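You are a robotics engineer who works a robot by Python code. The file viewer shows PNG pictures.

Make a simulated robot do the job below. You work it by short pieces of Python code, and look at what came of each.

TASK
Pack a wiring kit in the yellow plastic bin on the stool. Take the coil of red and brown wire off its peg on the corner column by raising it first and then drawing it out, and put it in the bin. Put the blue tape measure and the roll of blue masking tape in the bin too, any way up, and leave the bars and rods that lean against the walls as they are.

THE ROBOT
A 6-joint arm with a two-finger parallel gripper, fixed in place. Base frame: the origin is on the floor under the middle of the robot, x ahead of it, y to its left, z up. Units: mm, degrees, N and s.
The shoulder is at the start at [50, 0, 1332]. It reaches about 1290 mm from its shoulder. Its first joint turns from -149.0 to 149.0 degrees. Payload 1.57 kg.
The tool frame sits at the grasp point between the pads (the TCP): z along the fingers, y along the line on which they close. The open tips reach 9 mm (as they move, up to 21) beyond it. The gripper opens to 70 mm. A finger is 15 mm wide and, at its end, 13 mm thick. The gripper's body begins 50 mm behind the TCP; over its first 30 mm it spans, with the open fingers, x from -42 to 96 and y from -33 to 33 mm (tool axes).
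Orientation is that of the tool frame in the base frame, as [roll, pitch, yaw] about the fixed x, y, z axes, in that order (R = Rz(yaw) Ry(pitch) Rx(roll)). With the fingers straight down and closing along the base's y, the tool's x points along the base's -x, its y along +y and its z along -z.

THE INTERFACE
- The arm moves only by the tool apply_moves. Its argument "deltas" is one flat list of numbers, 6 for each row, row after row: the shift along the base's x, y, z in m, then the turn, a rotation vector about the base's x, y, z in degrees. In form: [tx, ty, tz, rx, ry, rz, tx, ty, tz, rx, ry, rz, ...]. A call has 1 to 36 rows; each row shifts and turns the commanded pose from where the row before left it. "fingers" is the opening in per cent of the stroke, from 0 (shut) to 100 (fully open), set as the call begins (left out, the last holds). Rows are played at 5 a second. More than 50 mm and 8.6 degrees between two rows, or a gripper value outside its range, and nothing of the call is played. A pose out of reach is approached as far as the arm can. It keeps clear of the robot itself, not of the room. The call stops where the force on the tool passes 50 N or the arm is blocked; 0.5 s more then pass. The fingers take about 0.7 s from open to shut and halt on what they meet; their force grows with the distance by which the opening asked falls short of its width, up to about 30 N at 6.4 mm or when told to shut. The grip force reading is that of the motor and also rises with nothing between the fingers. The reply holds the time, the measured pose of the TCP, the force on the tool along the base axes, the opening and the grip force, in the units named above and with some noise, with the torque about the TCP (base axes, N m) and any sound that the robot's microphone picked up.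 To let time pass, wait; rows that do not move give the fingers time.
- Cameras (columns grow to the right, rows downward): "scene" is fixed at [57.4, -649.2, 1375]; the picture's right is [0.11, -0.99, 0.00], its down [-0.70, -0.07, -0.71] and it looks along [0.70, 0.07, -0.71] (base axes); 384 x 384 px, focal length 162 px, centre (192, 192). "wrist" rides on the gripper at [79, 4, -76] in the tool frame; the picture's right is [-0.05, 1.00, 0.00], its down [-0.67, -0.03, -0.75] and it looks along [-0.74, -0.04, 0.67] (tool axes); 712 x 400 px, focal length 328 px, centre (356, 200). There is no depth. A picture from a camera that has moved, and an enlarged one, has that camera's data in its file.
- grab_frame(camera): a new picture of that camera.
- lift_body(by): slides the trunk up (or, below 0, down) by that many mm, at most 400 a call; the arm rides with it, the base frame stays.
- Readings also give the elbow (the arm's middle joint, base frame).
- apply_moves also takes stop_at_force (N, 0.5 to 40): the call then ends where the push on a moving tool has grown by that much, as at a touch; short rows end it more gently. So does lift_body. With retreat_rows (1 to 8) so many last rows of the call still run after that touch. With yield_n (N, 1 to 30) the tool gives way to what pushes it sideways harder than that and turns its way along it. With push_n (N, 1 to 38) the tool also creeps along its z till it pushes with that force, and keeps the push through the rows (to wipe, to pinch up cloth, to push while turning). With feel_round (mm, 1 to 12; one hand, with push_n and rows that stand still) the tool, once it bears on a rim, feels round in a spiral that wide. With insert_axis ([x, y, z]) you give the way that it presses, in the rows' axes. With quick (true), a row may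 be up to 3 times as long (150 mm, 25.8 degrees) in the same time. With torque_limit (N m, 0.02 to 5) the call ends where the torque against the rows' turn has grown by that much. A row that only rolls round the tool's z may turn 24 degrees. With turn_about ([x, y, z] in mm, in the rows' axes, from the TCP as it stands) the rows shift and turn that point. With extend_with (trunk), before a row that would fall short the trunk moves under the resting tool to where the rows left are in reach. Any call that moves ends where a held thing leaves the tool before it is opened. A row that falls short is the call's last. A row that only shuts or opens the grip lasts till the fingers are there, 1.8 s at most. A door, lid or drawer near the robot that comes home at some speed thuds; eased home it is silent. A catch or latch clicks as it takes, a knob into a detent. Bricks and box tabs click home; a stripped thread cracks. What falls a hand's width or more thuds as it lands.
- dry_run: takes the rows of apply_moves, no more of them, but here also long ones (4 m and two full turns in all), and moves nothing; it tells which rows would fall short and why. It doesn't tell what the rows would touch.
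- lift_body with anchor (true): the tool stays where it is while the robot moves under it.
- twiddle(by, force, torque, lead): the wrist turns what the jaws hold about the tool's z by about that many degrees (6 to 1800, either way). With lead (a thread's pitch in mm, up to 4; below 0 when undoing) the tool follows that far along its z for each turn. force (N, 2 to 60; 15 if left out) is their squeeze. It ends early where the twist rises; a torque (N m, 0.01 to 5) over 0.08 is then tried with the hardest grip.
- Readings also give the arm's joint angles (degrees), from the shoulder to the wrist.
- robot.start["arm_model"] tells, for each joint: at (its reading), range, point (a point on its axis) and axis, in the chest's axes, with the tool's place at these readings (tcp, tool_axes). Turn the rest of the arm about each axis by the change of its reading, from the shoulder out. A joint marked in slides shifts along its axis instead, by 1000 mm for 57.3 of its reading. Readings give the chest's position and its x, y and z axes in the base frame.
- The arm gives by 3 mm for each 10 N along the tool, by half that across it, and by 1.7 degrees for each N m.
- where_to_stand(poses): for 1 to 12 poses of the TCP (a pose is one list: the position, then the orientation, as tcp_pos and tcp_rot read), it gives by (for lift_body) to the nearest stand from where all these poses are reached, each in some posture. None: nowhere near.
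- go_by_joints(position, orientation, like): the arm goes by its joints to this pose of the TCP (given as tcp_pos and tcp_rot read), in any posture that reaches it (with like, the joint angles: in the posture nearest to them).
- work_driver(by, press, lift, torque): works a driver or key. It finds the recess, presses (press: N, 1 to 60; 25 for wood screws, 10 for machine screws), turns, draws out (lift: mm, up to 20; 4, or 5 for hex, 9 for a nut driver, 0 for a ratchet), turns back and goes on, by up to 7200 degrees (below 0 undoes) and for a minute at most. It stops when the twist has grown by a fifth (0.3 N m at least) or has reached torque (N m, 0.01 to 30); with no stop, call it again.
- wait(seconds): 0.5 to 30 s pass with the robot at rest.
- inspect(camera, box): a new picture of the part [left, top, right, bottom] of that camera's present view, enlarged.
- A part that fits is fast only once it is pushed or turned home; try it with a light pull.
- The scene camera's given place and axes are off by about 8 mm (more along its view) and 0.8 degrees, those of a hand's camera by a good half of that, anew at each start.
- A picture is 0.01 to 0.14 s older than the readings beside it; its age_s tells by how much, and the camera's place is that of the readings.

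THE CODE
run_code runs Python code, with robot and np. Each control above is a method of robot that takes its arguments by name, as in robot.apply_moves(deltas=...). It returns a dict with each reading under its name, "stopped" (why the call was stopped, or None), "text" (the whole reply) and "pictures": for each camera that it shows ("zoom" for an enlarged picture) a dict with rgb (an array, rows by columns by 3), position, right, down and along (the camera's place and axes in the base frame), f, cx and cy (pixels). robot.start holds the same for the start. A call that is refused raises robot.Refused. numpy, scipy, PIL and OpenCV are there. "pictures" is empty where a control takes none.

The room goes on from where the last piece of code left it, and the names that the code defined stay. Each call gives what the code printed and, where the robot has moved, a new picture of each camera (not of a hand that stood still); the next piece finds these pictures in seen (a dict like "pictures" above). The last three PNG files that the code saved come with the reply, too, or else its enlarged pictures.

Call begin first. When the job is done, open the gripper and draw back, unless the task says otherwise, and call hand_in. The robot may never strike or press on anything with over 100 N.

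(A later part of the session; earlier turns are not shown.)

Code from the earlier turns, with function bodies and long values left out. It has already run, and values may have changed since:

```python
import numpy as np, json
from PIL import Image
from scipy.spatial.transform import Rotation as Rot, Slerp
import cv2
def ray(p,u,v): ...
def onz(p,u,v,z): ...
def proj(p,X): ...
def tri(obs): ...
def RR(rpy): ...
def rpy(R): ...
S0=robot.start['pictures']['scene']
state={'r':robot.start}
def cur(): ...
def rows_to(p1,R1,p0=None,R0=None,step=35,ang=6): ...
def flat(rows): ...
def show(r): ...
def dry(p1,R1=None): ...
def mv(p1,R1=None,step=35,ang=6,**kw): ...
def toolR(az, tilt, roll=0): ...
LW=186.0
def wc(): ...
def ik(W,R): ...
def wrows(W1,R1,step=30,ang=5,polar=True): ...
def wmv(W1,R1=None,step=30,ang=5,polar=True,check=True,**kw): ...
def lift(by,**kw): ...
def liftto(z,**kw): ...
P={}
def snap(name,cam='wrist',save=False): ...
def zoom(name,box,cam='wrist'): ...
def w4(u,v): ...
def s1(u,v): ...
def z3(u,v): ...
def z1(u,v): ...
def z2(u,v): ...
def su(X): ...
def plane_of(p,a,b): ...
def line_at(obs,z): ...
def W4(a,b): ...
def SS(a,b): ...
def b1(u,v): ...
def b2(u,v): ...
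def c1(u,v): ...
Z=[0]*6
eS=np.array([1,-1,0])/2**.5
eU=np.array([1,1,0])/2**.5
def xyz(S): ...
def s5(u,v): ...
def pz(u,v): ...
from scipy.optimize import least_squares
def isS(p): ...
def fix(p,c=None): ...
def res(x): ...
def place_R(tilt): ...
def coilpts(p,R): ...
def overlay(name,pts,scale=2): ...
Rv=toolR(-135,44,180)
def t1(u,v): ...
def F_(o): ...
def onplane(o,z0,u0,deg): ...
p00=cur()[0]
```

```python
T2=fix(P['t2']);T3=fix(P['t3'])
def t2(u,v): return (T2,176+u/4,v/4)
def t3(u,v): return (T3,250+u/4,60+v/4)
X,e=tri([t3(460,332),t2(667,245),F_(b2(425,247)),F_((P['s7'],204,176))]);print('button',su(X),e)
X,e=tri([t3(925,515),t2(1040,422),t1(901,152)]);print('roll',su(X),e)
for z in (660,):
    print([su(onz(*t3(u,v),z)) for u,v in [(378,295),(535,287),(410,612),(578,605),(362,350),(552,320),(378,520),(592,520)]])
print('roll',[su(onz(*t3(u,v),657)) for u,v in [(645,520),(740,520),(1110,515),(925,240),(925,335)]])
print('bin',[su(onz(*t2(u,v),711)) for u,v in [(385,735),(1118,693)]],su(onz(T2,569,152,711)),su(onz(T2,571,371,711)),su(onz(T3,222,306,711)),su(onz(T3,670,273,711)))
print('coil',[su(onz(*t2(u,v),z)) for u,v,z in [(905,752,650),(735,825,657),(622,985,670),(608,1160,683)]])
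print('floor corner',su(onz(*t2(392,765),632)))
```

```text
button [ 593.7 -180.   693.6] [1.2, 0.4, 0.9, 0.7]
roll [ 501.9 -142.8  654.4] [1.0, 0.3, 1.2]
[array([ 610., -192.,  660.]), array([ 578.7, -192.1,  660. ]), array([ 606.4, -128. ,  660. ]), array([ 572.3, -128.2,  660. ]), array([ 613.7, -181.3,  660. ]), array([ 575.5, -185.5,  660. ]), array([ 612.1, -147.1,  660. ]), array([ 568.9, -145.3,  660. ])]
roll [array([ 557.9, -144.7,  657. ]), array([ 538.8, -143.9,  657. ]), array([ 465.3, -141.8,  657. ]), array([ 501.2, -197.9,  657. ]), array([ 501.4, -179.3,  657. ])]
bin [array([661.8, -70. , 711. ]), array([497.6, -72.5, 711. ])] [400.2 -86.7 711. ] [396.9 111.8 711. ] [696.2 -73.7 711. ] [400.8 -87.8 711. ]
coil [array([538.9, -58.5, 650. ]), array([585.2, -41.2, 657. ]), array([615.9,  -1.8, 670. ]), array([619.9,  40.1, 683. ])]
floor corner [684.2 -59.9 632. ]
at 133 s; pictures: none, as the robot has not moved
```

```python
lift(45)
Rm=toolR(49.6,0,0); Tm=xyz([591.8,-160,686]); print(ik(Tm,Rm))
wmv(Tm,Rm,fingers=82)
liftto(735)
p,R=cur(); print(su(p))
snap('m0'); zoom('m0z',[200,0,520,240])
zoom('s7',[135,235,195,295],'scene')
```

```text
t 134.1 pos [310.2, -528.3, 853.5] rot [179.8, -43.8, -135.1] F [0.1, -0.6, 0.4] M [-0.01, 0.06, 0.03] w 69.8 g 0.0 q [51.3, 0.0, 2.3, 2.3, -43.6, -85.8, -94.5] chest 987.3  
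[ 589.7   64.3   -0.   -90.  -113.9]
t 136.4 pos [305.2, -532.1, 801.2] rot [-179.8, -0.1, -130.3] F [-0.5, 0.2, 0.7] M [-0.03, 0.05, 0.0] w 57.3 g 0.1 q [64.4, 0.0, 3.1, 3.1, 0.1, -89.8, -114.1] chest 987.4  
    ["joints allow a turn about the tool's z of: [280.0, -50.0]"]
t 137.5 pos [304.9, -532.8, 735.1] rot [-179.8, 0.0, -130.5] F [-0.4, -0.1, -0.7] M [-0.01, -0.02, -0.01] w 57.3 g 0.1 q [64.5, 0.0, 3.1, 3.1, 0.1, -89.8, -114.1] chest 920.9  
[ 592.3 -161.1  735.1]
at 138 s; pictures: scene, wrist, m0z.png, s7.png
```

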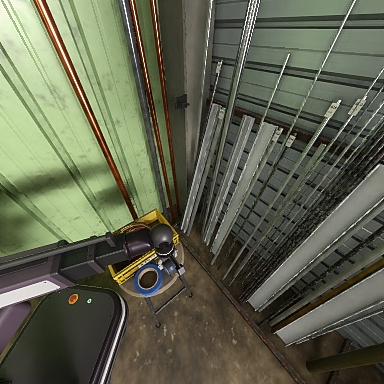

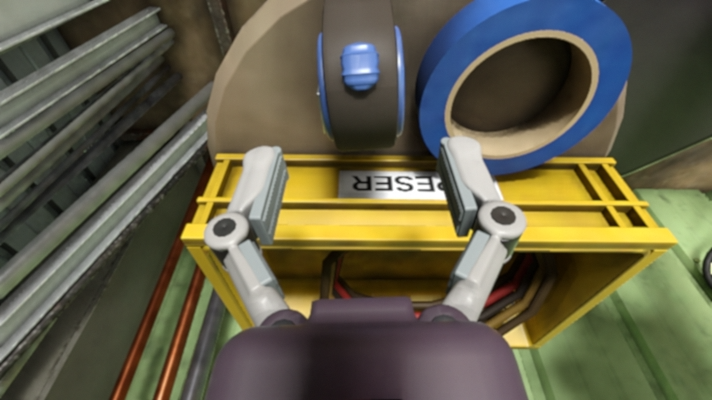

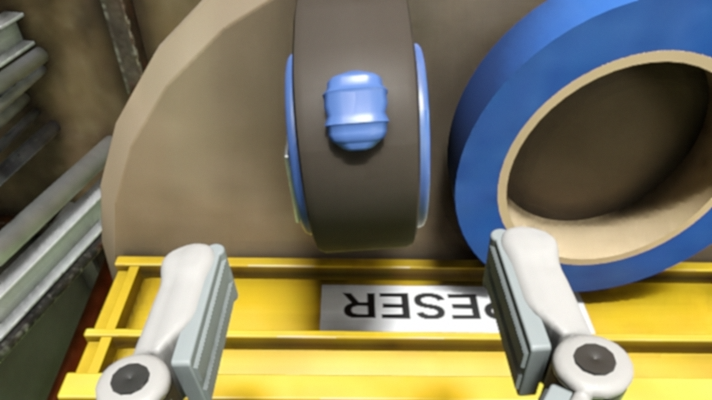

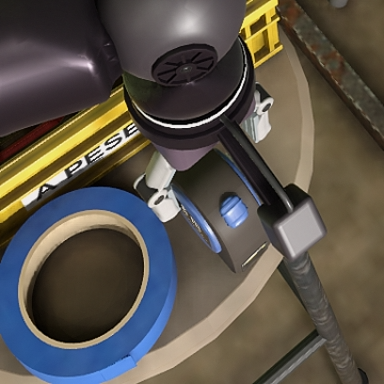

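```python
X,e=tri([t3(460,332),t2(667,245),F_((P['m0'],360,64))]);print('button',su(X),e)
r=liftto(685,stop_at_force=3)
if not r['stopped']:
    show(robot.apply_moves(deltas=Z*2,fingers=62))
    show(robot.apply_moves(deltas=Z*5,fingers=0))
    show(robot.wait(seconds=0.6))
print(su(cur()[0]))
zoom('s7',[135,235,195,295],'scene')
```

```text
button [ 594.2 -182.1  686.3] [0.6, 0.4, 0.2]
t 141.1 pos [304.8, -532.1, 685.9] rot [-179.8, 0.0, -130.5] F [-0.4, 0.7, 0.0] M [0.02, 0.02, 0.0] w 57.3 g 0.1 q [64.4, 0.0, 3.1, 3.1, 0.1, -89.8, -114.1] chest 872.6  
t 141.9 pos [304.7, -532.1, 685.9] rot [-179.8, 0.0, -130.5] F [-0.7, -0.8, 0.5] M [-0.04, 0.02, -0.01] w 43.4 g 0.1 q [64.5, 0.0, 3.1, 3.1, 0.1, -89.8, -114.1] chest 872.7  
    ['mean force: [-0.03, 0.15, 0.17]', "joints allow a turn about the tool's z of: [280.0, -50.0]"]
t 143.5 pos [304.9, -531.8, 686.0] rot [-179.8, 0.1, -130.5] F [0.9, 0.1, 1.4] M [-0.01, 0.0, 0.03] w 32.2 g 29.2 q [64.4, 0.0, 3.1, 3.1, 0.1, -89.9, -114.1] chest 872.7  
    ['mean force: [0.02, -0.05, 1.31]', "joints allow a turn about the tool's z of: [280.0, -50.0]"]
t 144.1 pos [304.9, -531.8, 686.0] rot [-179.8, 0.1, -130.5] F [0.8, -0.8, 0.8] M [0.01, -0.01, -0.01] w 32.2 g 29.5 q [64.4, 0.0, 3.1, 3.1, 0.1, -89.9, -114.1] chest 872.7  
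    ['mean force: [0.69, -0.16, 1.91]']
[ 591.6 -160.4  686. ]
at 144 s; pictures: scene, wrist, s7.png
```

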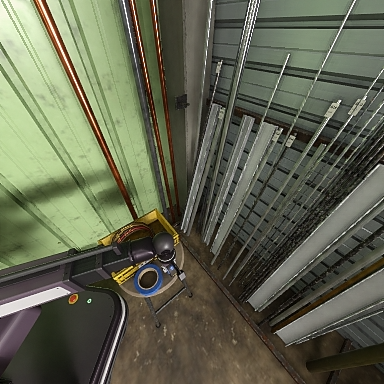

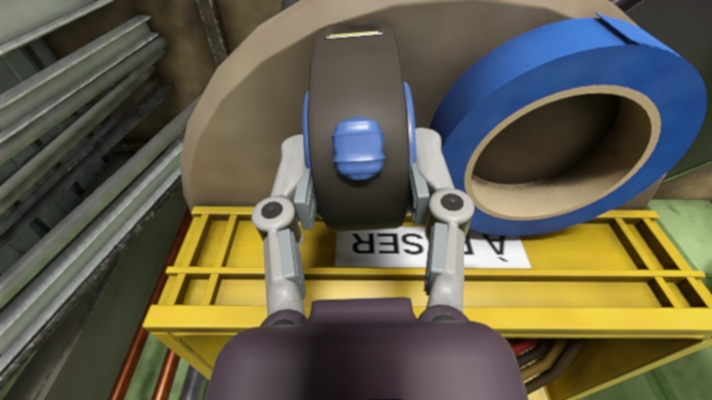

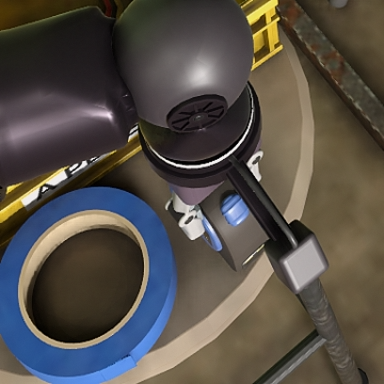

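```python
lift(12); r=show(robot.wait(seconds=0.8))
if r['width']>28:
    lift(108)
    Rm2=toolR(45-36,0,0); Tp=xyz([644,-24,0]); print(ik(Tp,Rm2))
    wmv(Tp,Rm2,step=15,ang=4)
    liftto(780)
    show(robot.wait(seconds=0.6)); print(su(cur()[0]))
    zoom('s7',[120,200,195,275],'scene')
```

```text
t 144.9 pos [304.6, -532.8, 700.0] rot [-179.9, 0.0, -130.5] F [-0.4, 0.8, -3.3] M [0.01, 0.01, 0.01] w 32.2 g 29.5 q [64.4, 0.0, 3.1, 3.1, 0.1, -89.9, -114.1] chest 885.2  
t 145.7 pos [304.6, -532.7, 699.6] rot [-179.9, 0.0, -130.5] F [0.1, -0.8, -2.8] M [-0.03, 0.01, -0.05] w 32.2 g 29.2 q [64.4, 0.0, 3.1, 3.1, 0.1, -89.9, -114.1] chest 884.8  
    ['mean force: [-0.07, 0.34, -2.69]']
t 147.5 pos [304.4, -531.8, 806.1] rot [-179.9, 0.0, -130.5] F [-0.5, -0.4, -2.8] M [0.0, -0.02, 0.01] w 32.2 g 29.6 q [64.4, 0.0, 3.1, 3.1, 0.1, -89.9, -114.0] chest 993.7  
[611.5  50.6   0.  -90.  -59.6]
t 151.6 pos [439.5, -473.6, 806.1] rot [-179.4, 0.3, -170.8] F [-1.0, -0.3, -1.9] M [-0.03, 0.0, -0.04] w 32.2 g 29.3 q [50.5, 0.0, 3.7, 3.7, -0.1, -89.4, -59.7] chest 993.8  
    ["joints allow a turn about the tool's z of: [230.0, -110.0]"]
t 152.6 pos [439.6, -473.8, 779.8] rot [-179.4, 0.4, -170.8] F [1.2, -0.2, -2.6] M [-0.07, 0.04, 0.04] w 32.2 g 29.7 q [50.6, 0.0, 3.7, 3.7, -0.1, -89.4, -59.8] chest 966.6  
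t 153.2 pos [439.6, -473.8, 779.8] rot [-179.4, 0.3, -170.8] F [-1.0, -0.4, -3.5] M [0.0, -0.02, -0.04] w 32.2 g 29.4 q [50.6, 0.0, 3.7, 3.7, -0.1, -89.4, -59.8] chest 966.6  
    ['mean force: [-0.11, 0.25, -2.6]']
[645.9 -24.2 779.8]
at 153 s; pictures: scene, wrist, s7.png
```

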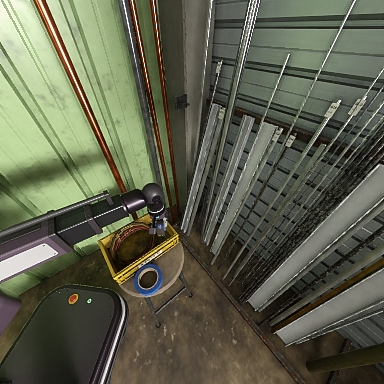

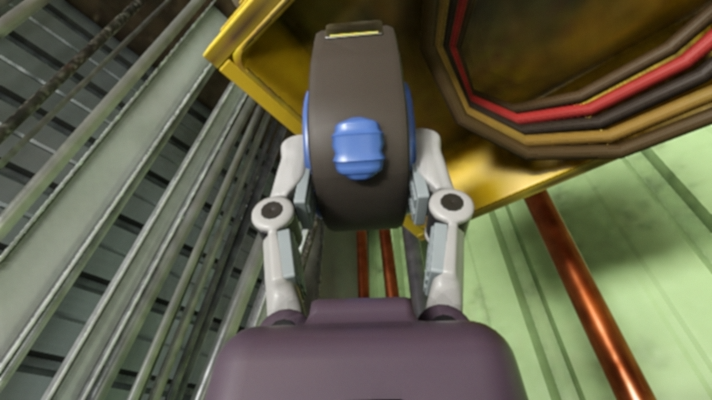

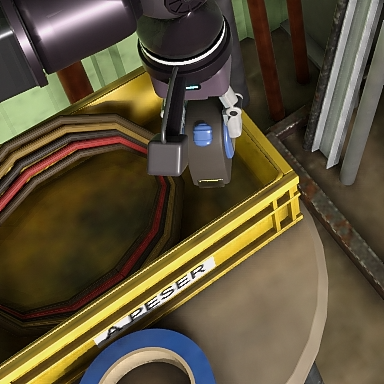

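```python
Wc=fix(seen['wrist'])
print('o1',su(onz(Wc,203,54,711)),'inner',su(onz(Wc,236,52,711)),'coil',[su(onz(Wc,u,v,z)) for u,v,z in [(430,52,657),(461,120,670),(527,153,683)]])
wmv(xyz([644,-23,0]),Rm2,step=3)
r=liftto(684,stop_at_force=2.2)
show(robot.wait(seconds=0.8)); print(su(cur()[0]))
zoom('s7',[120,200,195,275],'scene')
```

```text
o1 [692.5 -83.9 711. ] inner [679.9 -74.9 711. ] coil [array([618.,   7., 657.]), array([623.2,  55.1, 670. ]), array([597.5,  99.1, 683. ])]
t 153.9 pos [440.2, -471.1, 780.9] rot [-180.0, -0.3, -170.8] F [0.2, 0.6, -3.1] M [-0.02, 0.02, -0.01] w 32.2 g 29.3 q [50.4, 0.0, 3.8, 3.8, -0.2, -90.1, -59.6] chest 966.6  
    ["joints allow a turn about the tool's z of: [230.0, -110.0]"]
t 159.8 pos [438.1, -472.4, 692.0] rot [-180.0, -0.2, -170.8] F [-0.8, -0.4, -1.7] M [-0.01, 0.02, 0.01] w 32.2 g 29.5 q [50.5, 0.0, 3.8, 3.8, -0.2, -90.1, -59.7] chest 877.0 STOP the force on the tool changed by as much as was asked; the commanded pose is now the measured one
    ['stopped: the force on the tool changed by as much as was asked; the commanded pose is now the measured one']
t 160.6 pos [438.3, -472.7, 691.9] rot [-180.0, -0.2, -170.8] F [-0.5, -0.3, -2.8] M [0.02, 0.02, -0.02] w 32.2 g 28.9 q [50.5, 0.0, 3.8, 3.8, -0.2, -90.1, -59.7] chest 877.1  
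    ['mean force: [-0.4, 0.06, -2.97]']
[644.2 -24.3 691.9]
at 161 s; pictures: scene, wrist, s7.png
```

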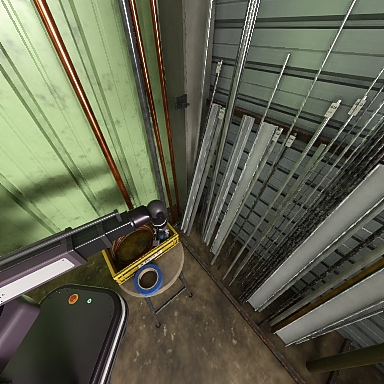

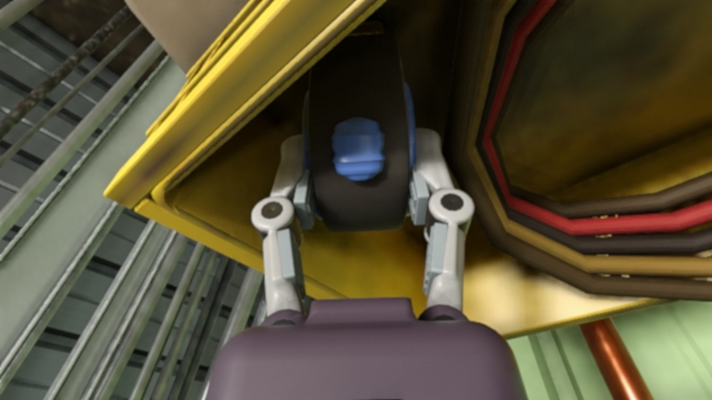

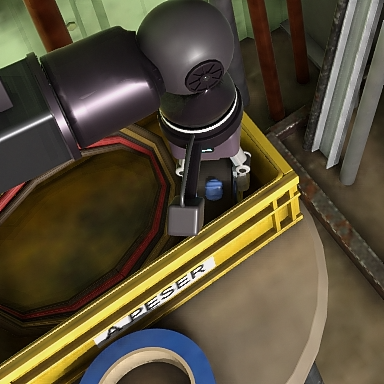

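```python
lift(-2.5)
r=show(robot.wait(seconds=0.6))
if r['ft_force'][2]<-1.5:
    lift(-2); r=show(robot.wait(seconds=0.6))
if r['ft_force'][2]>-1.5:
    show(robot.apply_moves(deltas=Z*4,fingers=60))
    show(robot.wait(seconds=0.5))
    lift(45,stop_at_force=4)
    lift(60)
zoom('s7',[120,200,195,275],'scene')
```

```text
t 161.2 pos [437.4, -470.8, 689.9] rot [-179.8, -0.3, -170.8] F [1.6, -0.7, 16.0] M [-0.05, 0.03, -0.02] w 32.2 g 29.2 q [50.5, 0.0, 3.8, 3.8, -0.3, -90.0, -59.7] chest 876.1  
t 161.8 pos [437.3, -470.8, 689.9] rot [-179.8, -0.3, -170.8] F [1.5, -0.4, 19.6] M [-0.06, 0.01, -0.01] w 32.2 g 29.5 q [50.5, 0.0, 3.8, 3.8, -0.3, -90.0, -59.7] chest 876.0  
    ['mean force: [1.55, -0.92, 17.26]']
t 163.8 pos [437.7, -472.1, 689.9] rot [-179.9, -0.3, -170.8] F [0.5, -1.7, -1.4] M [-0.07, -0.02, 0.02] w 41.2 g 0.0 q [50.5, 0.0, 3.8, 3.8, -0.3, -90.0, -59.7] chest 877.0  
    ['mean force: [0.33, -1.28, -1.23]', "joints allow a turn about the tool's z of: [230.0, -110.0]"]
t 164.4 pos [437.7, -472.1, 689.9] rot [-179.9, -0.3, -170.8] F [0.0, -2.2, -1.7] M [-0.06, -0.01, 0.01] w 41.2 g 0.1 q [50.5, 0.0, 3.8, 3.8, -0.3, -90.0, -59.7] chest 877.0  
    ['mean force: [0.61, -1.51, -1.45]']
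t 167.6 pos [437.7, -472.4, 735.7] rot [180.0, -0.2, -170.8] F [0.6, 0.1, 0.5] M [-0.04, 0.0, 0.03] w 41.5 g 0.0 q [50.5, 0.0, 3.8, 3.8, -0.2, -90.1, -59.7] chest 920.4  
t 168.9 pos [438.2, -472.4, 794.5] rot [180.0, -0.2, -170.8] F [0.7, -0.3, -0.2] M [-0.02, 0.0, 0.0] w 41.5 g 0.0 q [50.5, 0.0, 3.8, 3.8, -0.2, -90.1, -59.7] chest 982.2
at 169 s; pictures: scene, wrist, s7.png
```

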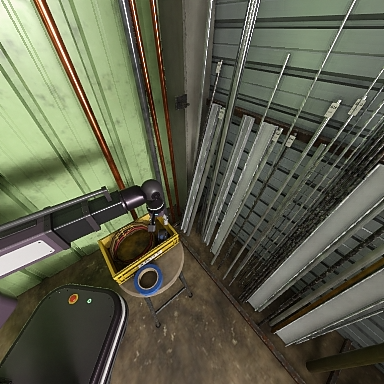

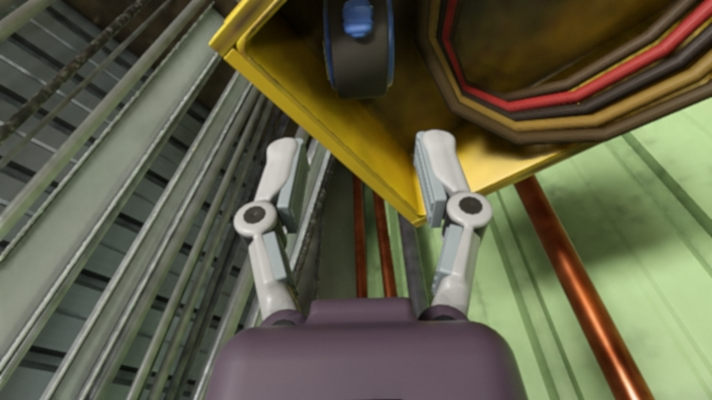

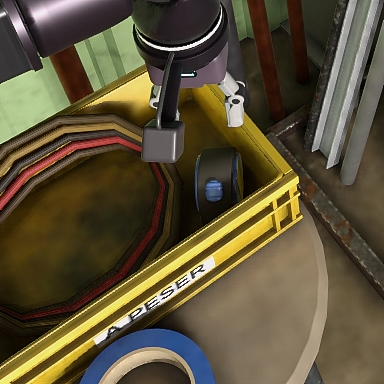

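```python
Rr=toolR(45,0,0); Tr=xyz([548,-143,652]); print(ik(Tr,Rr))
wmv(Tr,Rr,fingers=62)
liftto(700)
print(su(cur()[0]))
snap('r0'); R0=fix(P['r0'])
zoom('s7',[120,235,195,310],'scene')
```

```text
[ 542.8   64.2   -0.   -90.  -109.2]
t 171.1 pos [286.5, -486.5, 795.2] rot [-180.0, -0.2, -134.6] F [0.3, -0.5, 0.4] M [0.0, 0.02, 0.0] w 42.8 g 0.2 q [64.1, 0.0, 1.8, 1.8, -0.1, -89.9, -109.4] chest 982.2  
    ["joints allow a turn about the tool's z of: [280.0, -60.0]"]
t 172.7 pos [286.8, -487.7, 700.0] rot [-180.0, -0.2, -134.7] F [0.1, -0.6, 0.3] M [0.02, 0.0, 0.01] w 42.8 g 0.1 q [64.1, 0.0, 1.8, 1.8, -0.2, -90.0, -109.3] chest 885.3  
[ 547.7 -142.1  700. ]
at 173 s; pictures: scene, wrist, s7.png
```

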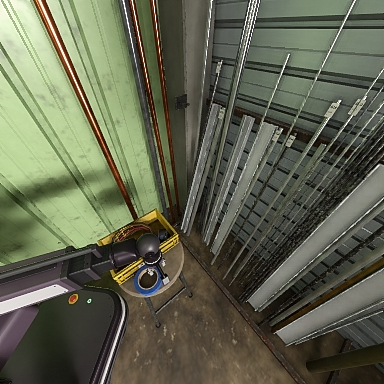

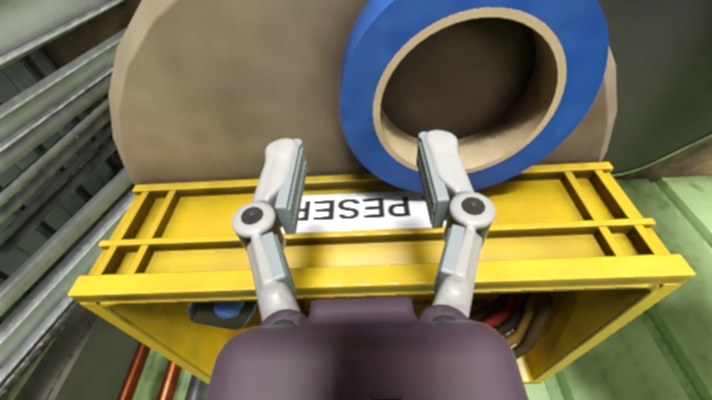

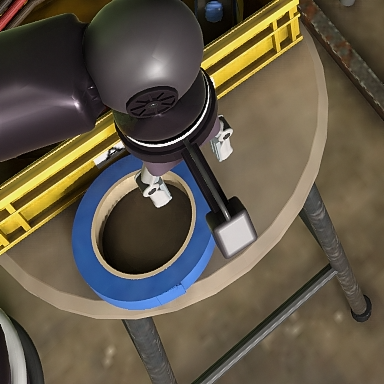

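```python
r=liftto(654,stop_at_force=3)
if not r['stopped']:
    show(robot.apply_moves(deltas=Z*2,fingers=38))
    show(robot.apply_moves(deltas=Z*5,fingers=0))
    show(robot.wait(seconds=0.6)); pR,RRl=cur(); print(su(pR))
    lift(15); show(robot.wait(seconds=0.8))
zoom('s7',[120,235,195,310],'scene')
```

```text
t 176.0 pos [285.9, -486.8, 654.7] rot [-180.0, -0.2, -134.7] F [-0.5, -0.3, 0.3] M [0.04, -0.02, -0.01] w 42.8 g 0.1 q [64.0, 0.0, 1.8, 1.8, -0.2, -90.0, -109.2] chest 840.7  
t 176.8 pos [285.8, -486.8, 654.8] rot [-180.0, -0.2, -134.7] F [-0.4, 0.4, 0.5] M [-0.01, -0.02, -0.01] w 26.7 g 0.0 q [64.1, 0.0, 1.8, 1.8, -0.2, -90.0, -109.2] chest 840.7  
    ['mean force: [-0.12, 0.21, -0.06]', "joints allow a turn about the tool's z of: [280.0, -60.0]"]
t 178.4 pos [285.7, -486.8, 654.8] rot [-180.0, -0.2, -134.7] F [1.1, -0.1, 1.0] M [-0.05, -0.02, -0.02] w 18.4 g 30.0 q [64.1, 0.0, 1.8, 1.8, -0.2, -90.0, -109.2] chest 840.7  
    ['mean force: [-0.18, 0.09, 0.4]', "joints allow a turn about the tool's z of: [280.0, -60.0]"]
t 179.0 pos [285.6, -486.8, 654.8] rot [-180.0, -0.2, -134.7] F [0.3, 0.0, 0.0] M [-0.04, 0.03, -0.03] w 18.4 g 29.9 q [64.1, 0.0, 1.8, 1.8, -0.2, -90.0, -109.2] chest 840.7  
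    ['mean force: [-0.25, 0.16, 0.57]']
[ 546.2 -142.3  654.8]
t 179.9 pos [285.8, -487.3, 669.7] rot [-180.0, -0.2, -134.7] F [-0.2, -1.0, -0.6] M [0.0, -0.02, -0.02] w 21.0 g 0.1 q [64.1, 0.0, 1.8, 1.8, -0.2, -90.0, -109.3] chest 856.5  
t 180.7 pos [285.9, -487.3, 669.6] rot [-180.0, -0.2, -134.7] F [0.2, 0.6, 0.9] M [0.02, -0.03, -0.05] w 18.5 g 29.8 q [64.1, 0.0, 1.8, 1.8, -0.2, -90.0, -109.3] chest 856.4  
    ['mean force: [0.33, -0.02, -0.01]']
at 181 s; pictures: scene, wrist, s7.png
```

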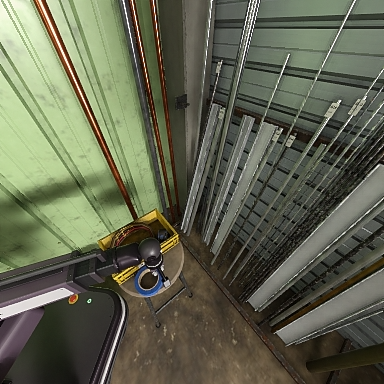

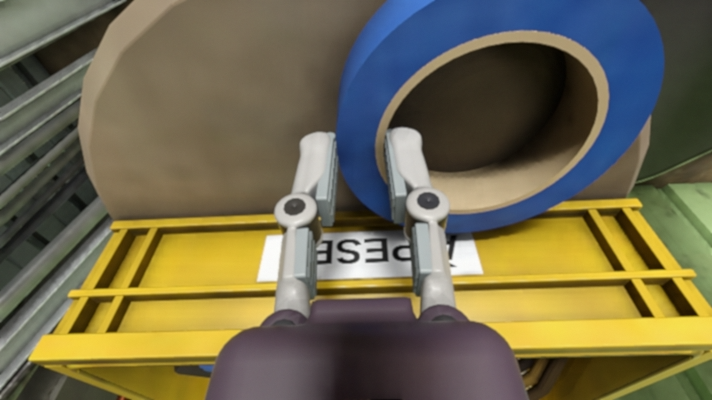

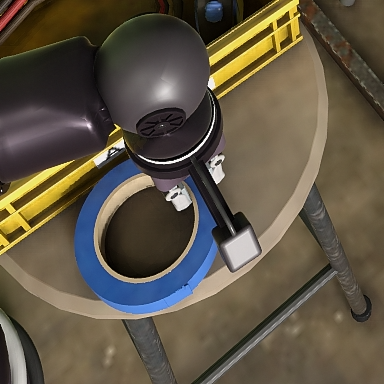

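```python
r=show(robot.wait(seconds=1.5))
snap('r1'); R1_=fix(P['r1'])
th=np.radians(np.arange(0,360,15))
def ring(c,r,z): return xyz(np.stack([c[0]+r*np.cos(th),c[1]+r*np.sin(th),z+0*th],1))
pts=np.vstack([ring((501.8,-142.5),56,655),ring((501.8,-142.5),36.5,655)])
overlay('r0',pts,2); overlay('r1',pts,2)
zoom('r1z',[270,90,470,240])
```

```text
t 182.2 pos [285.8, -487.3, 669.6] rot [-180.0, -0.2, -134.7] F [-0.3, 0.1, -0.6] M [-0.04, -0.03, -0.04] w 18.5 g 29.3 q [64.1, 0.0, 1.8, 1.8, -0.2, -90.0, -109.3] chest 856.4  
    ['mean force: [0.25, 0.07, -0.1]']
at 182 s; pictures: scene, wrist, r0.png, r1.png, r1z.png
```

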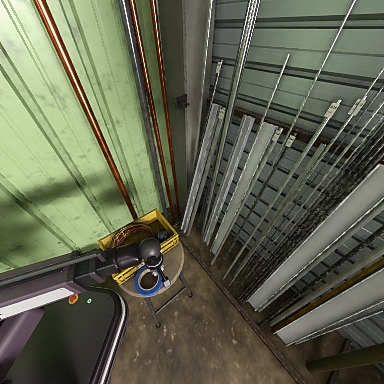

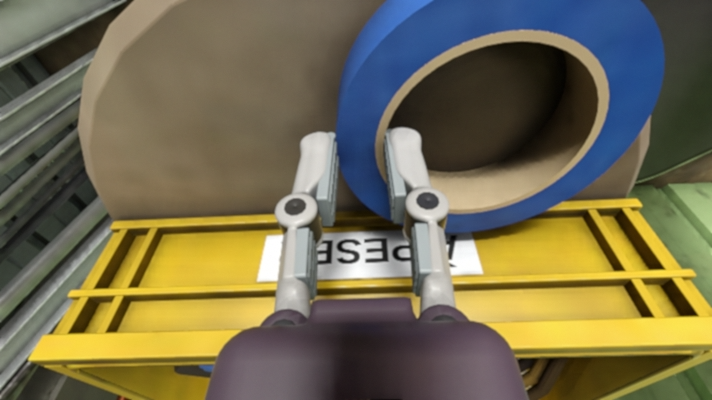

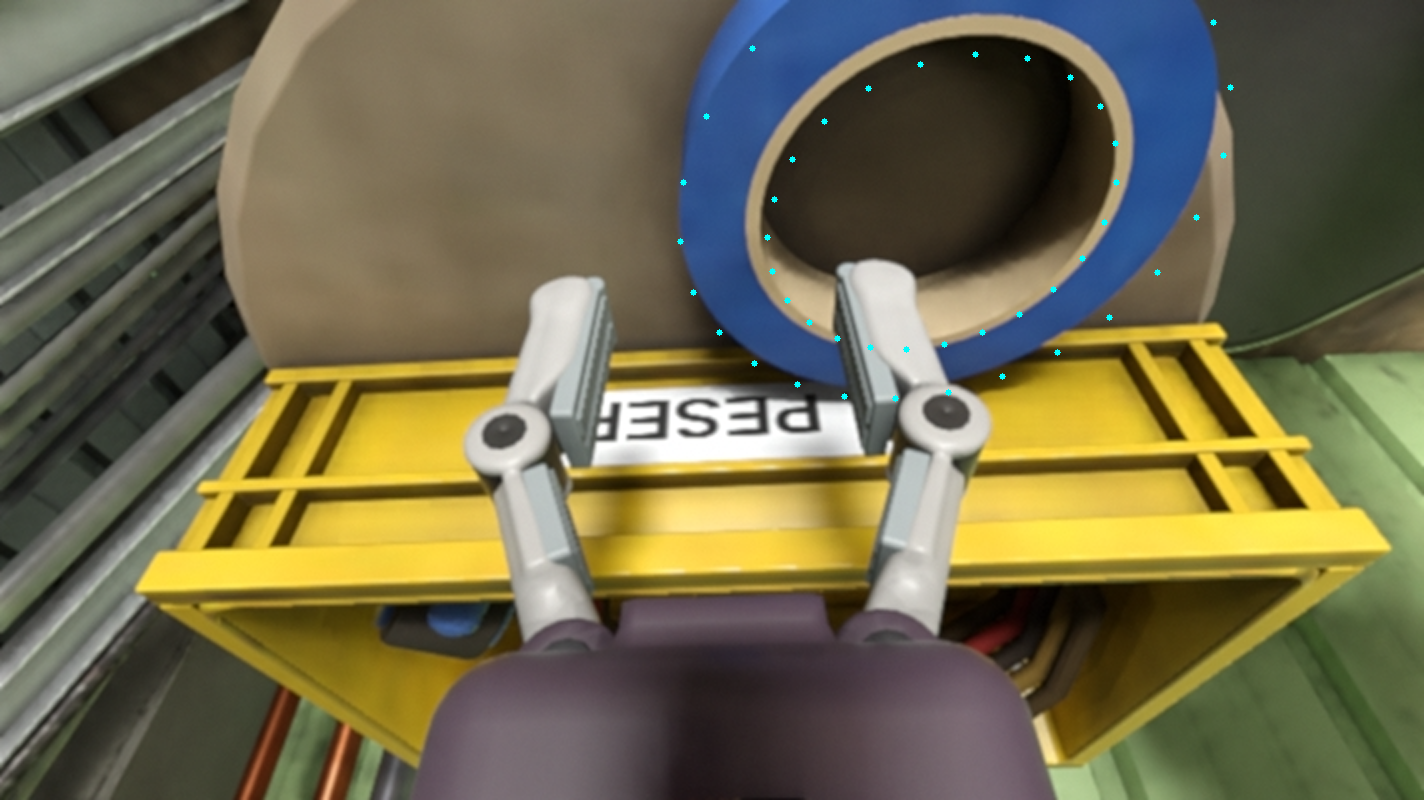

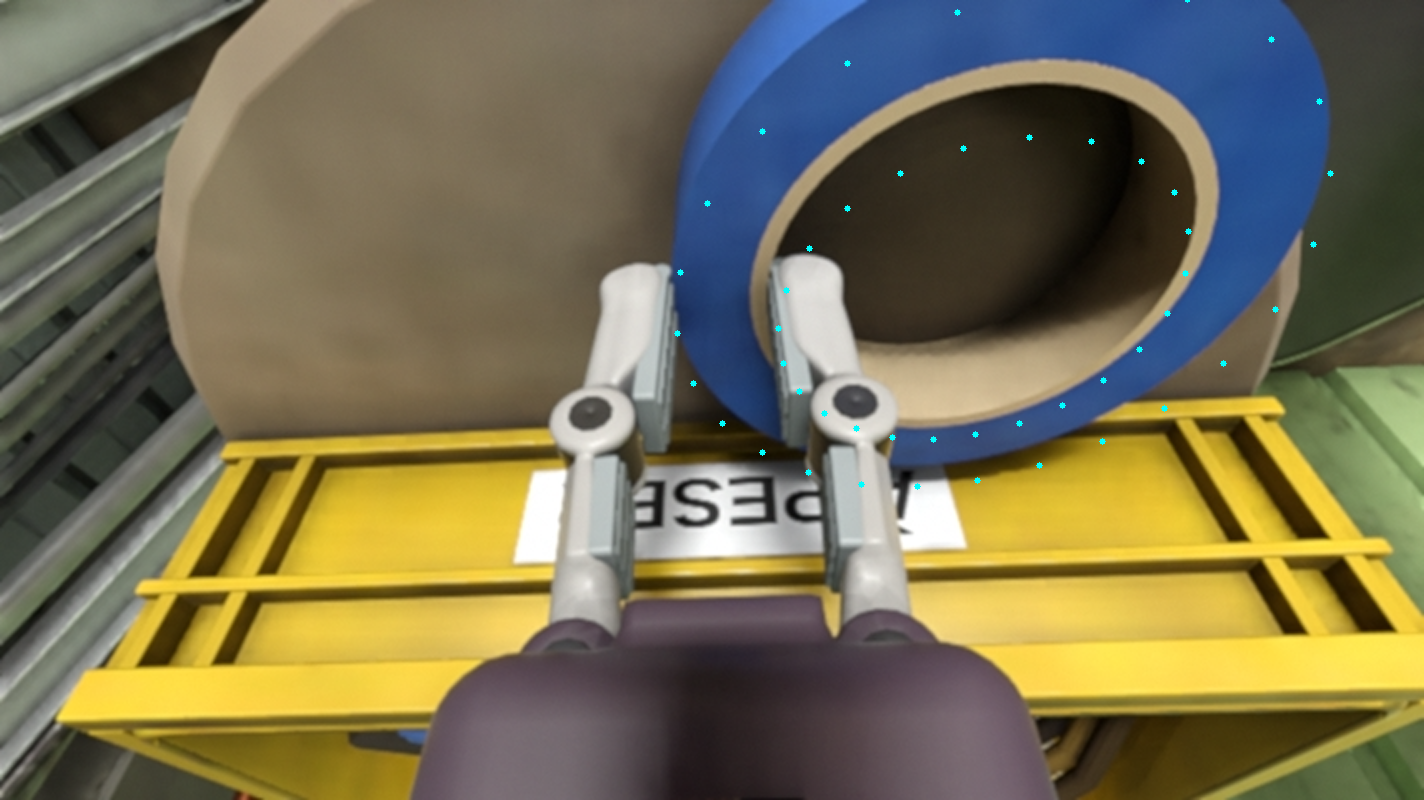

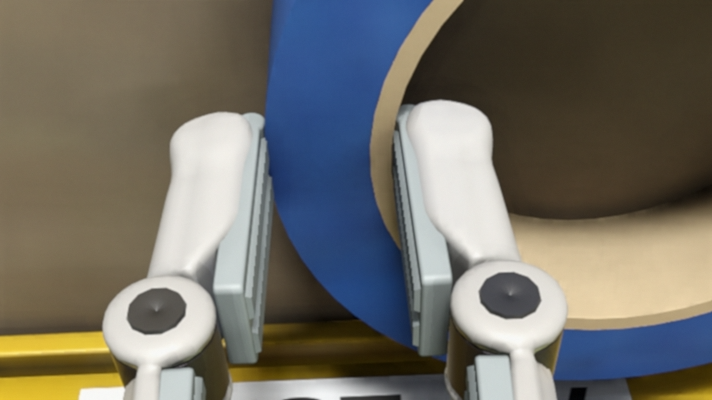

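```python
def core_pts(p):
    im=p['rgb'].astype(int); r,g,b=im[...,0],im[...,1],im[...,2]
    blue=((b>r+35)&(b>70)).astype(np.uint8)
    return blue
def ringfit(views):
    data=[]
    for p,pts in views: data.append((p,np.array(pts,float)))
    def res(x):
        out=[]
        for p,pts in data:
            for u,v in pts:
                X=su(onz(p,u,v,x[2])); out.append(np.hypot(X[0]-x[0],X[1]-x[1])-x[3])
        return out
    s=least_squares(res,[501,-143,652,39]); return s.x,np.abs(s.fun).max()
# outer edge of the cardboard core (core/blue boundary) on the top face
a0=[(745,220),(770,135),(850,52),(970,13),(1060,30),(1125,100),(1133,160),(1100,250),(1020,318),(790,315)]
a1=[(750,290),(775,205),(860,118),(1050,59),(1150,85),(1217,185),(1200,270),(1120,370),(1000,420),(930,427)]
v0=(R0,[(u/2,v/2) for u,v in a0]); v1=(R1_,[(u/2,v/2) for u,v in a1])
v3=(T3,[t3(u,v)[1:] for u,v in [(720,520),(1130,515),(925,315),(780,380),(790,670)]])
print(ringfit([v0,v3])); print(ringfit([v1,v3])); print(ringfit([v0,v1])); print(ringfit([v0]),ringfit([v1]))
```

```text
(array([ 501. , -142.3,  650.3,   41.5]), np.float64(1.3240117341997717))
(array([ 499.1, -142.3,  646.3,   43.3]), np.float64(2.208349041647409))
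(array([ 499.2, -139.2,  643.9,   44.4]), np.float64(2.577031408118593))
(array([ 545.8, -228.2,  778.3,    0. ]), np.float64(1.0385972258468433e-06)) (array([ 546.1, -228.7,  749. ,    0. ]), np.float64(1.6663706000440583e-06))
at 182 s; pictures: none, as the robot has not moved
```

```python
show(robot.apply_moves(deltas=Z*4,fingers=55))
r=liftto(650.5,stop_at_force=3)
print(su(cur()[0]))
if r['stopped']: lift(2)
show(robot.apply_moves(deltas=Z*2,fingers=38))
show(robot.apply_moves(deltas=Z*5,fingers=0))
show(robot.wait(seconds=0.8)); pR,RRl=cur(); print(su(pR))
snap('r2',save=True)
lift(8,stop_at_force=10); show(robot.wait(seconds=1.5))
snap('r3')
```

```text
t 183.6 pos [285.7, -487.3, 669.6] rot [-180.0, -0.2, -134.7] F [0.5, 1.0, -0.1] M [0.02, 0.02, -0.03] w 39.0 g 0.0 q [64.1, 0.0, 1.8, 1.8, -0.2, -89.9, -109.3] chest 856.4  
    ['mean force: [0.04, 0.06, 0.09]', "joints allow a turn about the tool's z of: [280.0, -60.0]"]
t 185.3 pos [286.4, -487.9, 651.1] rot [-180.0, -0.2, -134.7] F [0.1, 0.3, 1.2] M [0.02, -0.03, 0.01] w 39.0 g 0.0 q [64.1, 0.0, 1.8, 1.8, -0.2, -89.9, -109.3] chest 837.4  
[ 547.5 -142.5  651.1]
t 186.1 pos [286.3, -488.0, 651.2] rot [-180.0, -0.2, -134.7] F [0.2, 0.4, -0.9] M [-0.02, -0.02, -0.02] w 27.1 g 0.1 q [64.1, 0.0, 1.8, 1.8, -0.2, -89.9, -109.3] chest 837.4  
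    ['mean force: [0.24, 0.3, 0.24]', "joints allow a turn about the tool's z of: [280.0, -60.0]"]
t 187.7 pos [286.2, -487.9, 651.2] rot [-180.0, -0.2, -134.9] F [0.5, -0.4, -0.1] M [0.0, -0.02, 0.0] w 18.5 g 30.6 q [64.1, 0.0, 1.8, 1.8, -0.2, -89.9, -109.3] chest 837.4  
    ['mean force: [0.02, -0.05, 0.04]', "joints allow a turn about the tool's z of: [280.0, -60.0]"]
t 188.5 pos [286.2, -487.9, 651.2] rot [179.9, -0.2, -134.8] F [-0.2, 0.6, 0.8] M [0.0, 0.06, -0.03] w 18.5 g 30.3 q [64.1, 0.0, 1.8, 1.8, -0.2, -89.9, -109.3] chest 837.4  
    ['mean force: [0.07, 0.06, 0.23]']
[ 547.4 -142.6  651.2]
t 189.6 pos [286.2, -487.9, 658.4] rot [-180.0, -0.2, -134.8] F [-0.1, 0.1, -0.8] M [0.0, -0.02, 0.02] w 18.5 g 29.6 q [64.2, 0.0, 1.8, 1.8, -0.1, -89.9, -109.4] chest 844.6  
t 191.1 pos [286.2, -487.9, 658.2] rot [-180.0, -0.2, -134.8] F [-0.6, -0.3, -1.2] M [-0.03, -0.06, 0.01] w 18.5 g 29.9 q [64.2, 0.0, 1.8, 1.8, -0.1, -89.9, -109.4] chest 844.4  
    ['mean force: [0.04, 0.12, -0.94]']
at 191 s; pictures: scene, wrist, r2.png
```

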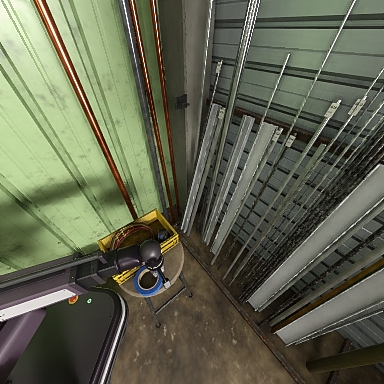

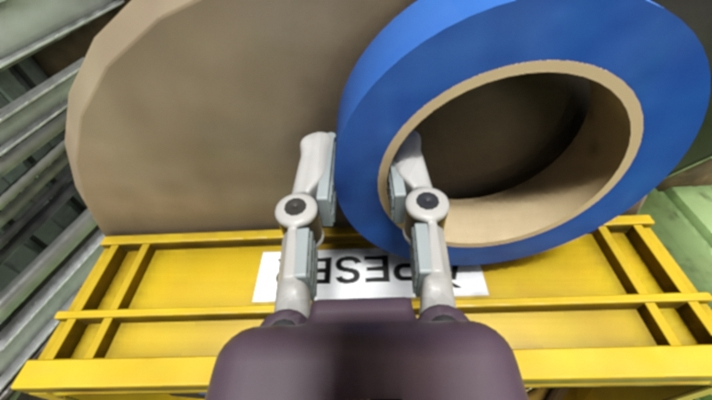

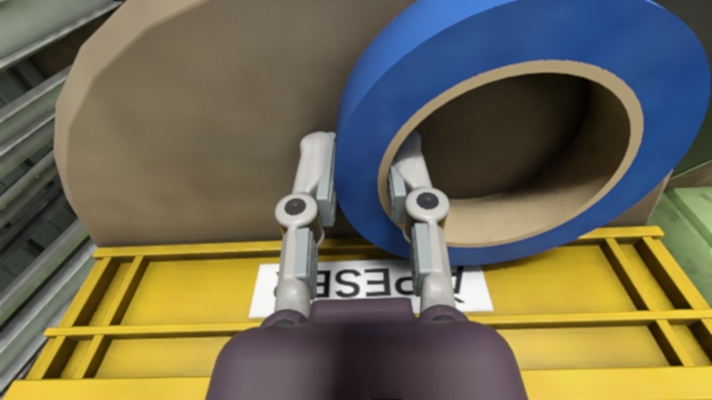

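```python
def held(r): return r['grip_force']>20 and 16<r['width']<20
r=wmv(wc()-7*eU,None,step=3,polar=False)
if held(r): r=lift(45,stop_at_force=4)
if held(r) and not r['stopped']: r=liftto(752,stop_at_force=4)
if held(r) and not r['stopped']:
    r=show(robot.wait(seconds=0.6))
    Rr2=Rot.from_rotvec(-6*eS,degrees=True)*toolR(45,0,0); print(su(Rr2.apply([-100,0,0])))
    Wt=xyz([562,14,0])-LW*Rr2.as_matrix()[:,2]; print(ik(Wt,Rr2))
    r=wmv(xyz([562,14,0]),None,step=14,polar=False)
    r=wmv(Wt,Rr2,step=8,ang=2,polar=False)
    show(robot.wait(seconds=0.6)); print(su(cur()[0]))
zoom('s6',[90,195,190,295],'scene')
```

```text
t 192.0 pos [281.2, -492.1, 658.3] rot [-180.0, -0.1, -134.8] F [1.0, -0.5, -1.4] M [-0.05, -0.01, 0.02] w 18.5 g 30.0 q [64.9, 0.0, 1.8, 1.8, -0.1, -89.9, -110.0] chest 844.4  
    ["joints allow a turn about the tool's z of: [280.0, -60.0]"]
t 195.3 pos [279.9, -491.8, 703.3] rot [-180.0, -0.2, -134.8] F [-0.9, 0.3, -0.9] M [-0.05, -0.02, 0.01] w 18.5 g 30.0 q [64.9, 0.0, 1.8, 1.8, -0.1, -89.9, -110.0] chest 890.1  
t 198.8 pos [280.9, -493.0, 753.8] rot [-180.0, -0.2, -134.8] F [0.3, 0.3, -1.1] M [-0.05, -0.05, 0.0] w 18.5 g 30.3 q [64.8, 0.0, 1.8, 1.8, -0.1, -89.9, -110.0] chest 937.9  
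t 199.4 pos [280.9, -493.0, 753.7] rot [-180.0, -0.2, -134.8] F [0.0, -0.2, -0.7] M [0.01, -0.06, 0.01] w 18.5 g 29.8 q [64.8, 0.0, 1.8, 1.8, -0.1, -89.9, -110.0] chest 937.8  
    ['mean force: [0.02, -0.22, -1.29]']
[  0.   99.5 -10.5]
[526.6  45.2  -6.  -90.  -90.2]
t 202.3 pos [407.0, -387.2, 751.2] rot [-180.0, -0.2, -134.8] F [0.8, 0.5, -1.0] M [-0.02, -0.03, -0.01] w 18.5 g 29.7 q [47.2, 0.0, 1.3, 1.3, -0.2, -89.9, -92.4] chest 937.8  
    ["joints allow a turn about the tool's z of: [260.0, -80.0]"]
t 203.7 pos [408.7, -388.3, 754.5] rot [180.0, -5.7, -135.2] F [0.1, -0.1, -0.5] M [-0.03, -0.07, 0.0] w 18.5 g 30.6 q [45.3, 0.0, 1.4, 1.4, -5.6, -90.0, -90.1] chest 938.3  
    ["joints allow a turn about the tool's z of: [260.0, -80.0]"]
t 204.3 pos [408.8, -388.2, 754.4] rot [179.9, -5.8, -135.2] F [0.4, -0.1, -0.6] M [-0.06, -0.03, -0.02] w 18.5 g 29.9 q [45.3, 0.0, 1.4, 1.4, -5.7, -90.1, -90.1] chest 938.2  
    ['mean force: [0.45, 0.37, -0.96]']
[563.6  14.6 754.4]
at 204 s; pictures: scene, wrist, s6.png
```

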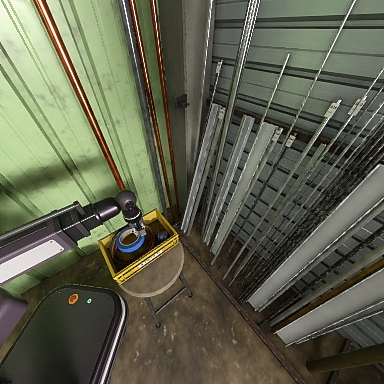

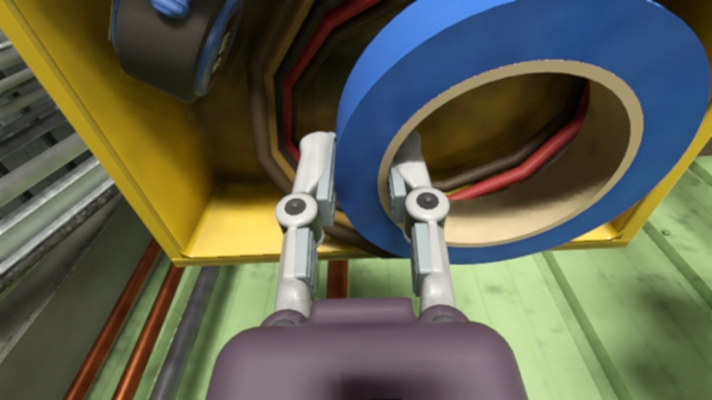

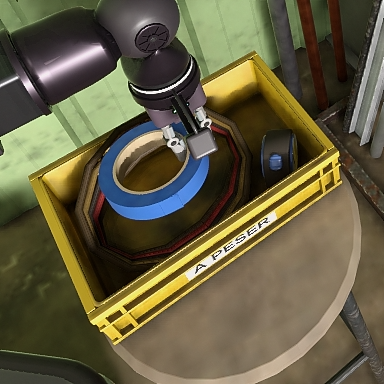

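```python
wmv(wc()+xyz([-2,-2,0]),None,step=3,polar=False)
r=liftto(660,stop_at_force=2.2)
show(robot.wait(seconds=0.8)); print(su(cur()[0]))
zoom('s6',[90,195,190,295],'scene')
```

```text
t 204.9 pos [404.9, -386.8, 753.9] rot [-180.0, -5.8, -135.2] F [-0.8, 0.2, -1.7] M [-0.02, -0.02, 0.0] w 18.5 g 30.9 q [45.5, 0.0, 1.3, 1.3, -5.7, -90.0, -90.2] chest 938.2  
    ["joints allow a turn about the tool's z of: [260.0, -80.0]"]
t 210.2 pos [406.0, -388.3, 673.1] rot [179.9, -5.8, -135.2] F [-0.5, 0.3, -1.1] M [0.0, -0.07, 0.01] w 18.5 g 29.5 q [45.5, 0.0, 1.3, 1.3, -5.7, -90.0, -90.3] chest 858.9 STOP the force on the tool changed by as much as was asked; the commanded pose is now the measured one
    ['stopped: the force on the tool changed by as much as was asked; the commanded pose is now the measured one']
t 211.0 pos [406.0, -388.3, 673.0] rot [179.9, -5.8, -135.2] F [0.2, -0.3, -0.9] M [-0.02, -0.03, -0.01] w 18.5 g 29.9 q [45.5, 0.0, 1.3, 1.3, -5.7, -90.0, -90.3] chest 858.8  
    ['mean force: [0.13, -0.02, -1.06]']
[561.7  12.5 673. ]
at 211 s; pictures: scene, wrist, s6.png
```

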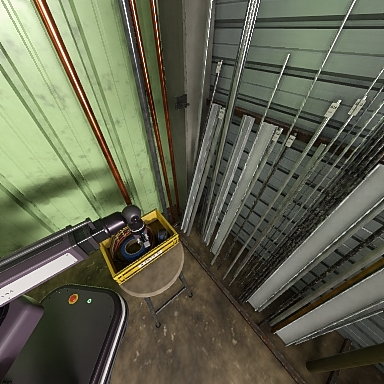

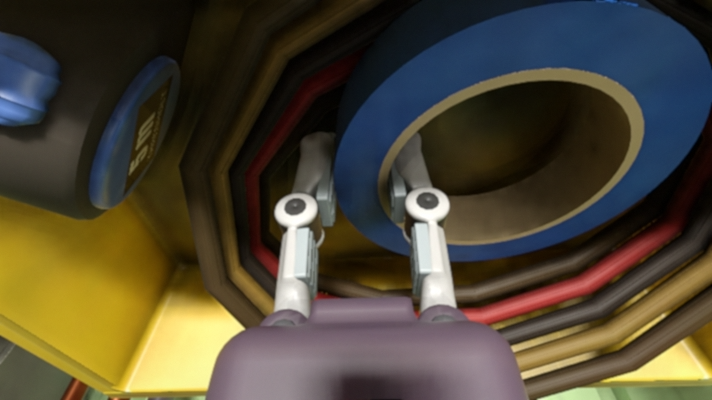

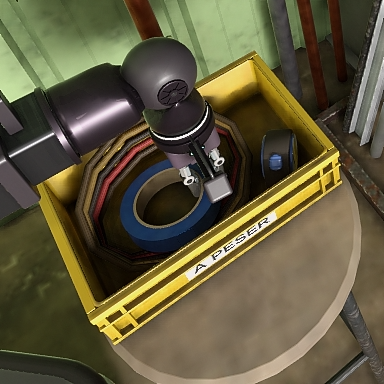

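```python
r=lift(-5,stop_at_force=5)
show(robot.wait(seconds=0.5))
show(robot.apply_moves(deltas=Z*4,fingers=36))
show(robot.apply_moves(deltas=Z*3,fingers=46))
show(robot.wait(seconds=0.8))
r=lift(45,stop_at_force=3)
if not r['stopped']: lift(130)
zoom('s6',[90,195,190,295],'scene')
```

```text
t 211.8 pos [405.2, -388.6, 667.4] rot [179.9, -6.1, -135.2] F [-0.6, -0.3, 1.8] M [-0.07, 0.09, -0.01] w 18.5 g 29.9 q [45.4, 0.0, 1.3, 1.3, -6.0, -90.1, -90.2] chest 853.4  
t 212.3 pos [405.2, -388.6, 667.5] rot [179.9, -6.0, -135.3] F [0.9, 0.0, 1.5] M [-0.08, 0.06, -0.02] w 18.5 g 29.4 q [45.5, 0.0, 1.3, 1.3, -5.9, -90.1, -90.2] chest 853.5  
    ['mean force: [0.18, 0.03, 0.85]']
t 213.6 pos [404.8, -387.7, 667.6] rot [179.9, -6.0, -135.3] F [-0.1, 1.0, 1.2] M [0.01, -0.02, 0.02] w 24.9 g 0.1 q [45.5, 0.0, 1.3, 1.3, -5.9, -90.1, -90.2] chest 851.5  
    ['mean force: [-0.26, 0.86, 1.39]', "joints allow a turn about the tool's z of: [260.0, -80.0]"]
t 214.6 pos [404.9, -387.8, 667.6] rot [180.0, -6.0, -135.3] F [-1.3, 1.1, 1.5] M [-0.02, 0.02, -0.02] w 31.6 g 0.1 q [45.4, 0.0, 1.3, 1.3, -5.9, -90.0, -90.2] chest 851.5  
    ['mean force: [-0.79, 0.81, 2.02]', "joints allow a turn about the tool's z of: [260.0, -80.0]"]
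t 215.3 pos [404.9, -387.8, 667.6] rot [180.0, -6.0, -135.3] F [-0.4, 0.9, 1.6] M [-0.02, 0.0, 0.01] w 31.6 g 0.0 q [45.4, 0.0, 1.3, 1.3, -5.9, -90.0, -90.2] chest 851.5  
    ['mean force: [-0.87, 0.48, 1.71]']
t 218.6 pos [404.6, -388.2, 712.5] rot [179.9, -6.0, -135.3] F [-0.5, 0.1, -0.1] M [0.02, 0.0, 0.01] w 31.6 g 0.0 q [45.5, 0.0, 1.3, 1.3, -5.9, -90.1, -90.2] chest 897.2  
t 220.6 pos [404.4, -387.4, 842.9] rot [179.9, -6.0, -135.3] F [-0.2, 0.2, 0.7] M [0.01, 0.01, -0.01] w 31.6 g 0.1 q [45.5, 0.0, 1.3, 1.3, -5.9, -90.0, -90.2] chest 1027.6
at 221 s; pictures: scene, wrist, s6.png
```

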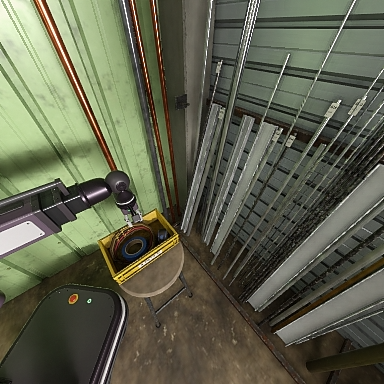

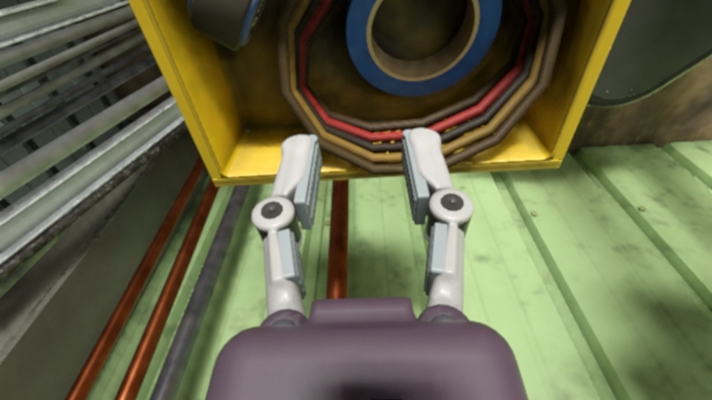

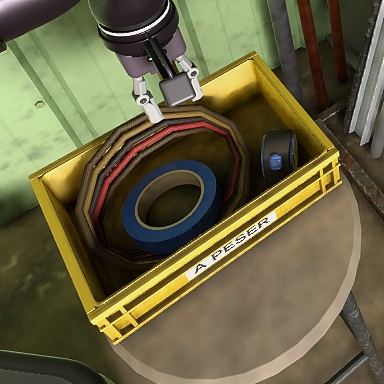

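```python
lift(60)
wmv(xyz([545,165,0]),Rv,fingers=100)
snap('e1'); Image.fromarray(P['e1']['rgb']).crop((196,0,536,260)).resize((1190,910),Image.BICUBIC).save('a.png')
E1=fix(P['e1'])
lift(245)
wmv([560,-270],toolR(-25,0,0))
show(robot.wait(seconds=3))
zoom('s6',[90,195,190,295],'scene')
e=snap('eS','scene')
d=np.abs(cv2.GaussianBlur(e['rgb'],(3,3),0).astype(int)-cv2.GaussianBlur(S0['rgb'],(3,3),0).astype(int)).max(2)
Image.fromarray(np.hstack([S0['rgb'],e['rgb'],np.repeat(np.clip(d*4,0,255).astype(np.uint8)[...,None],3,2)])).resize((1728,576)).save('b.png')
```

```text
t 221.9 pos [404.9, -387.5, 903.6] rot [179.9, -6.0, -135.3] F [0.5, -0.5, 0.6] M [-0.03, -0.01, 0.0] w 31.6 g 0.0 q [45.5, 0.0, 1.3, 1.3, -5.9, -90.1, -90.2] chest 1087.9  
t 224.1 pos [410.1, -361.5, 953.1] rot [179.9, -43.7, -135.0] F [-0.2, -0.1, -0.7] M [0.0, -0.04, 0.0] w 69.5 g 0.1 q [30.9, 0.0, 1.3, 1.3, -42.9, -99.7, -79.8] chest 1087.9  
    ["joints allow a turn about the tool's z of: [250.0, -90.0]"]
t 227.2 pos [409.4, -359.4, 1198.1] rot [179.9, -43.7, -135.0] F [0.2, -0.3, 0.2] M [0.0, 0.01, 0.0] w 69.5 g 0.0 q [30.8, 0.0, 1.3, 1.3, -42.9, -99.8, -79.8] chest 1332.9  
t 230.9 pos [561.8, -273.1, 1145.8] rot [179.9, -0.3, 154.9] F [0.1, 0.3, 0.9] M [0.0, 0.02, 0.0] w 69.5 g 0.1 q [27.9, 0.0, 2.9, 2.9, 0.0, -90.3, -2.9] chest 1333.1  
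    ["joints allow a turn about the tool's z of: [170.0, -170.0]"]
t 233.9 pos [561.3, -273.0, 1145.9] rot [180.0, -0.2, 155.1] F [0.0, 0.1, -0.2] M [-0.02, -0.01, 0.01] w 69.5 g 0.0 q [28.0, 0.0, 2.8, 2.8, 0.0, -90.2, -3.0] chest 1333.1  
    ['mean force: [0.18, 0.07, -0.03]']
at 234 s; pictures: scene, wrist, a.png, s6.png, b.png
```

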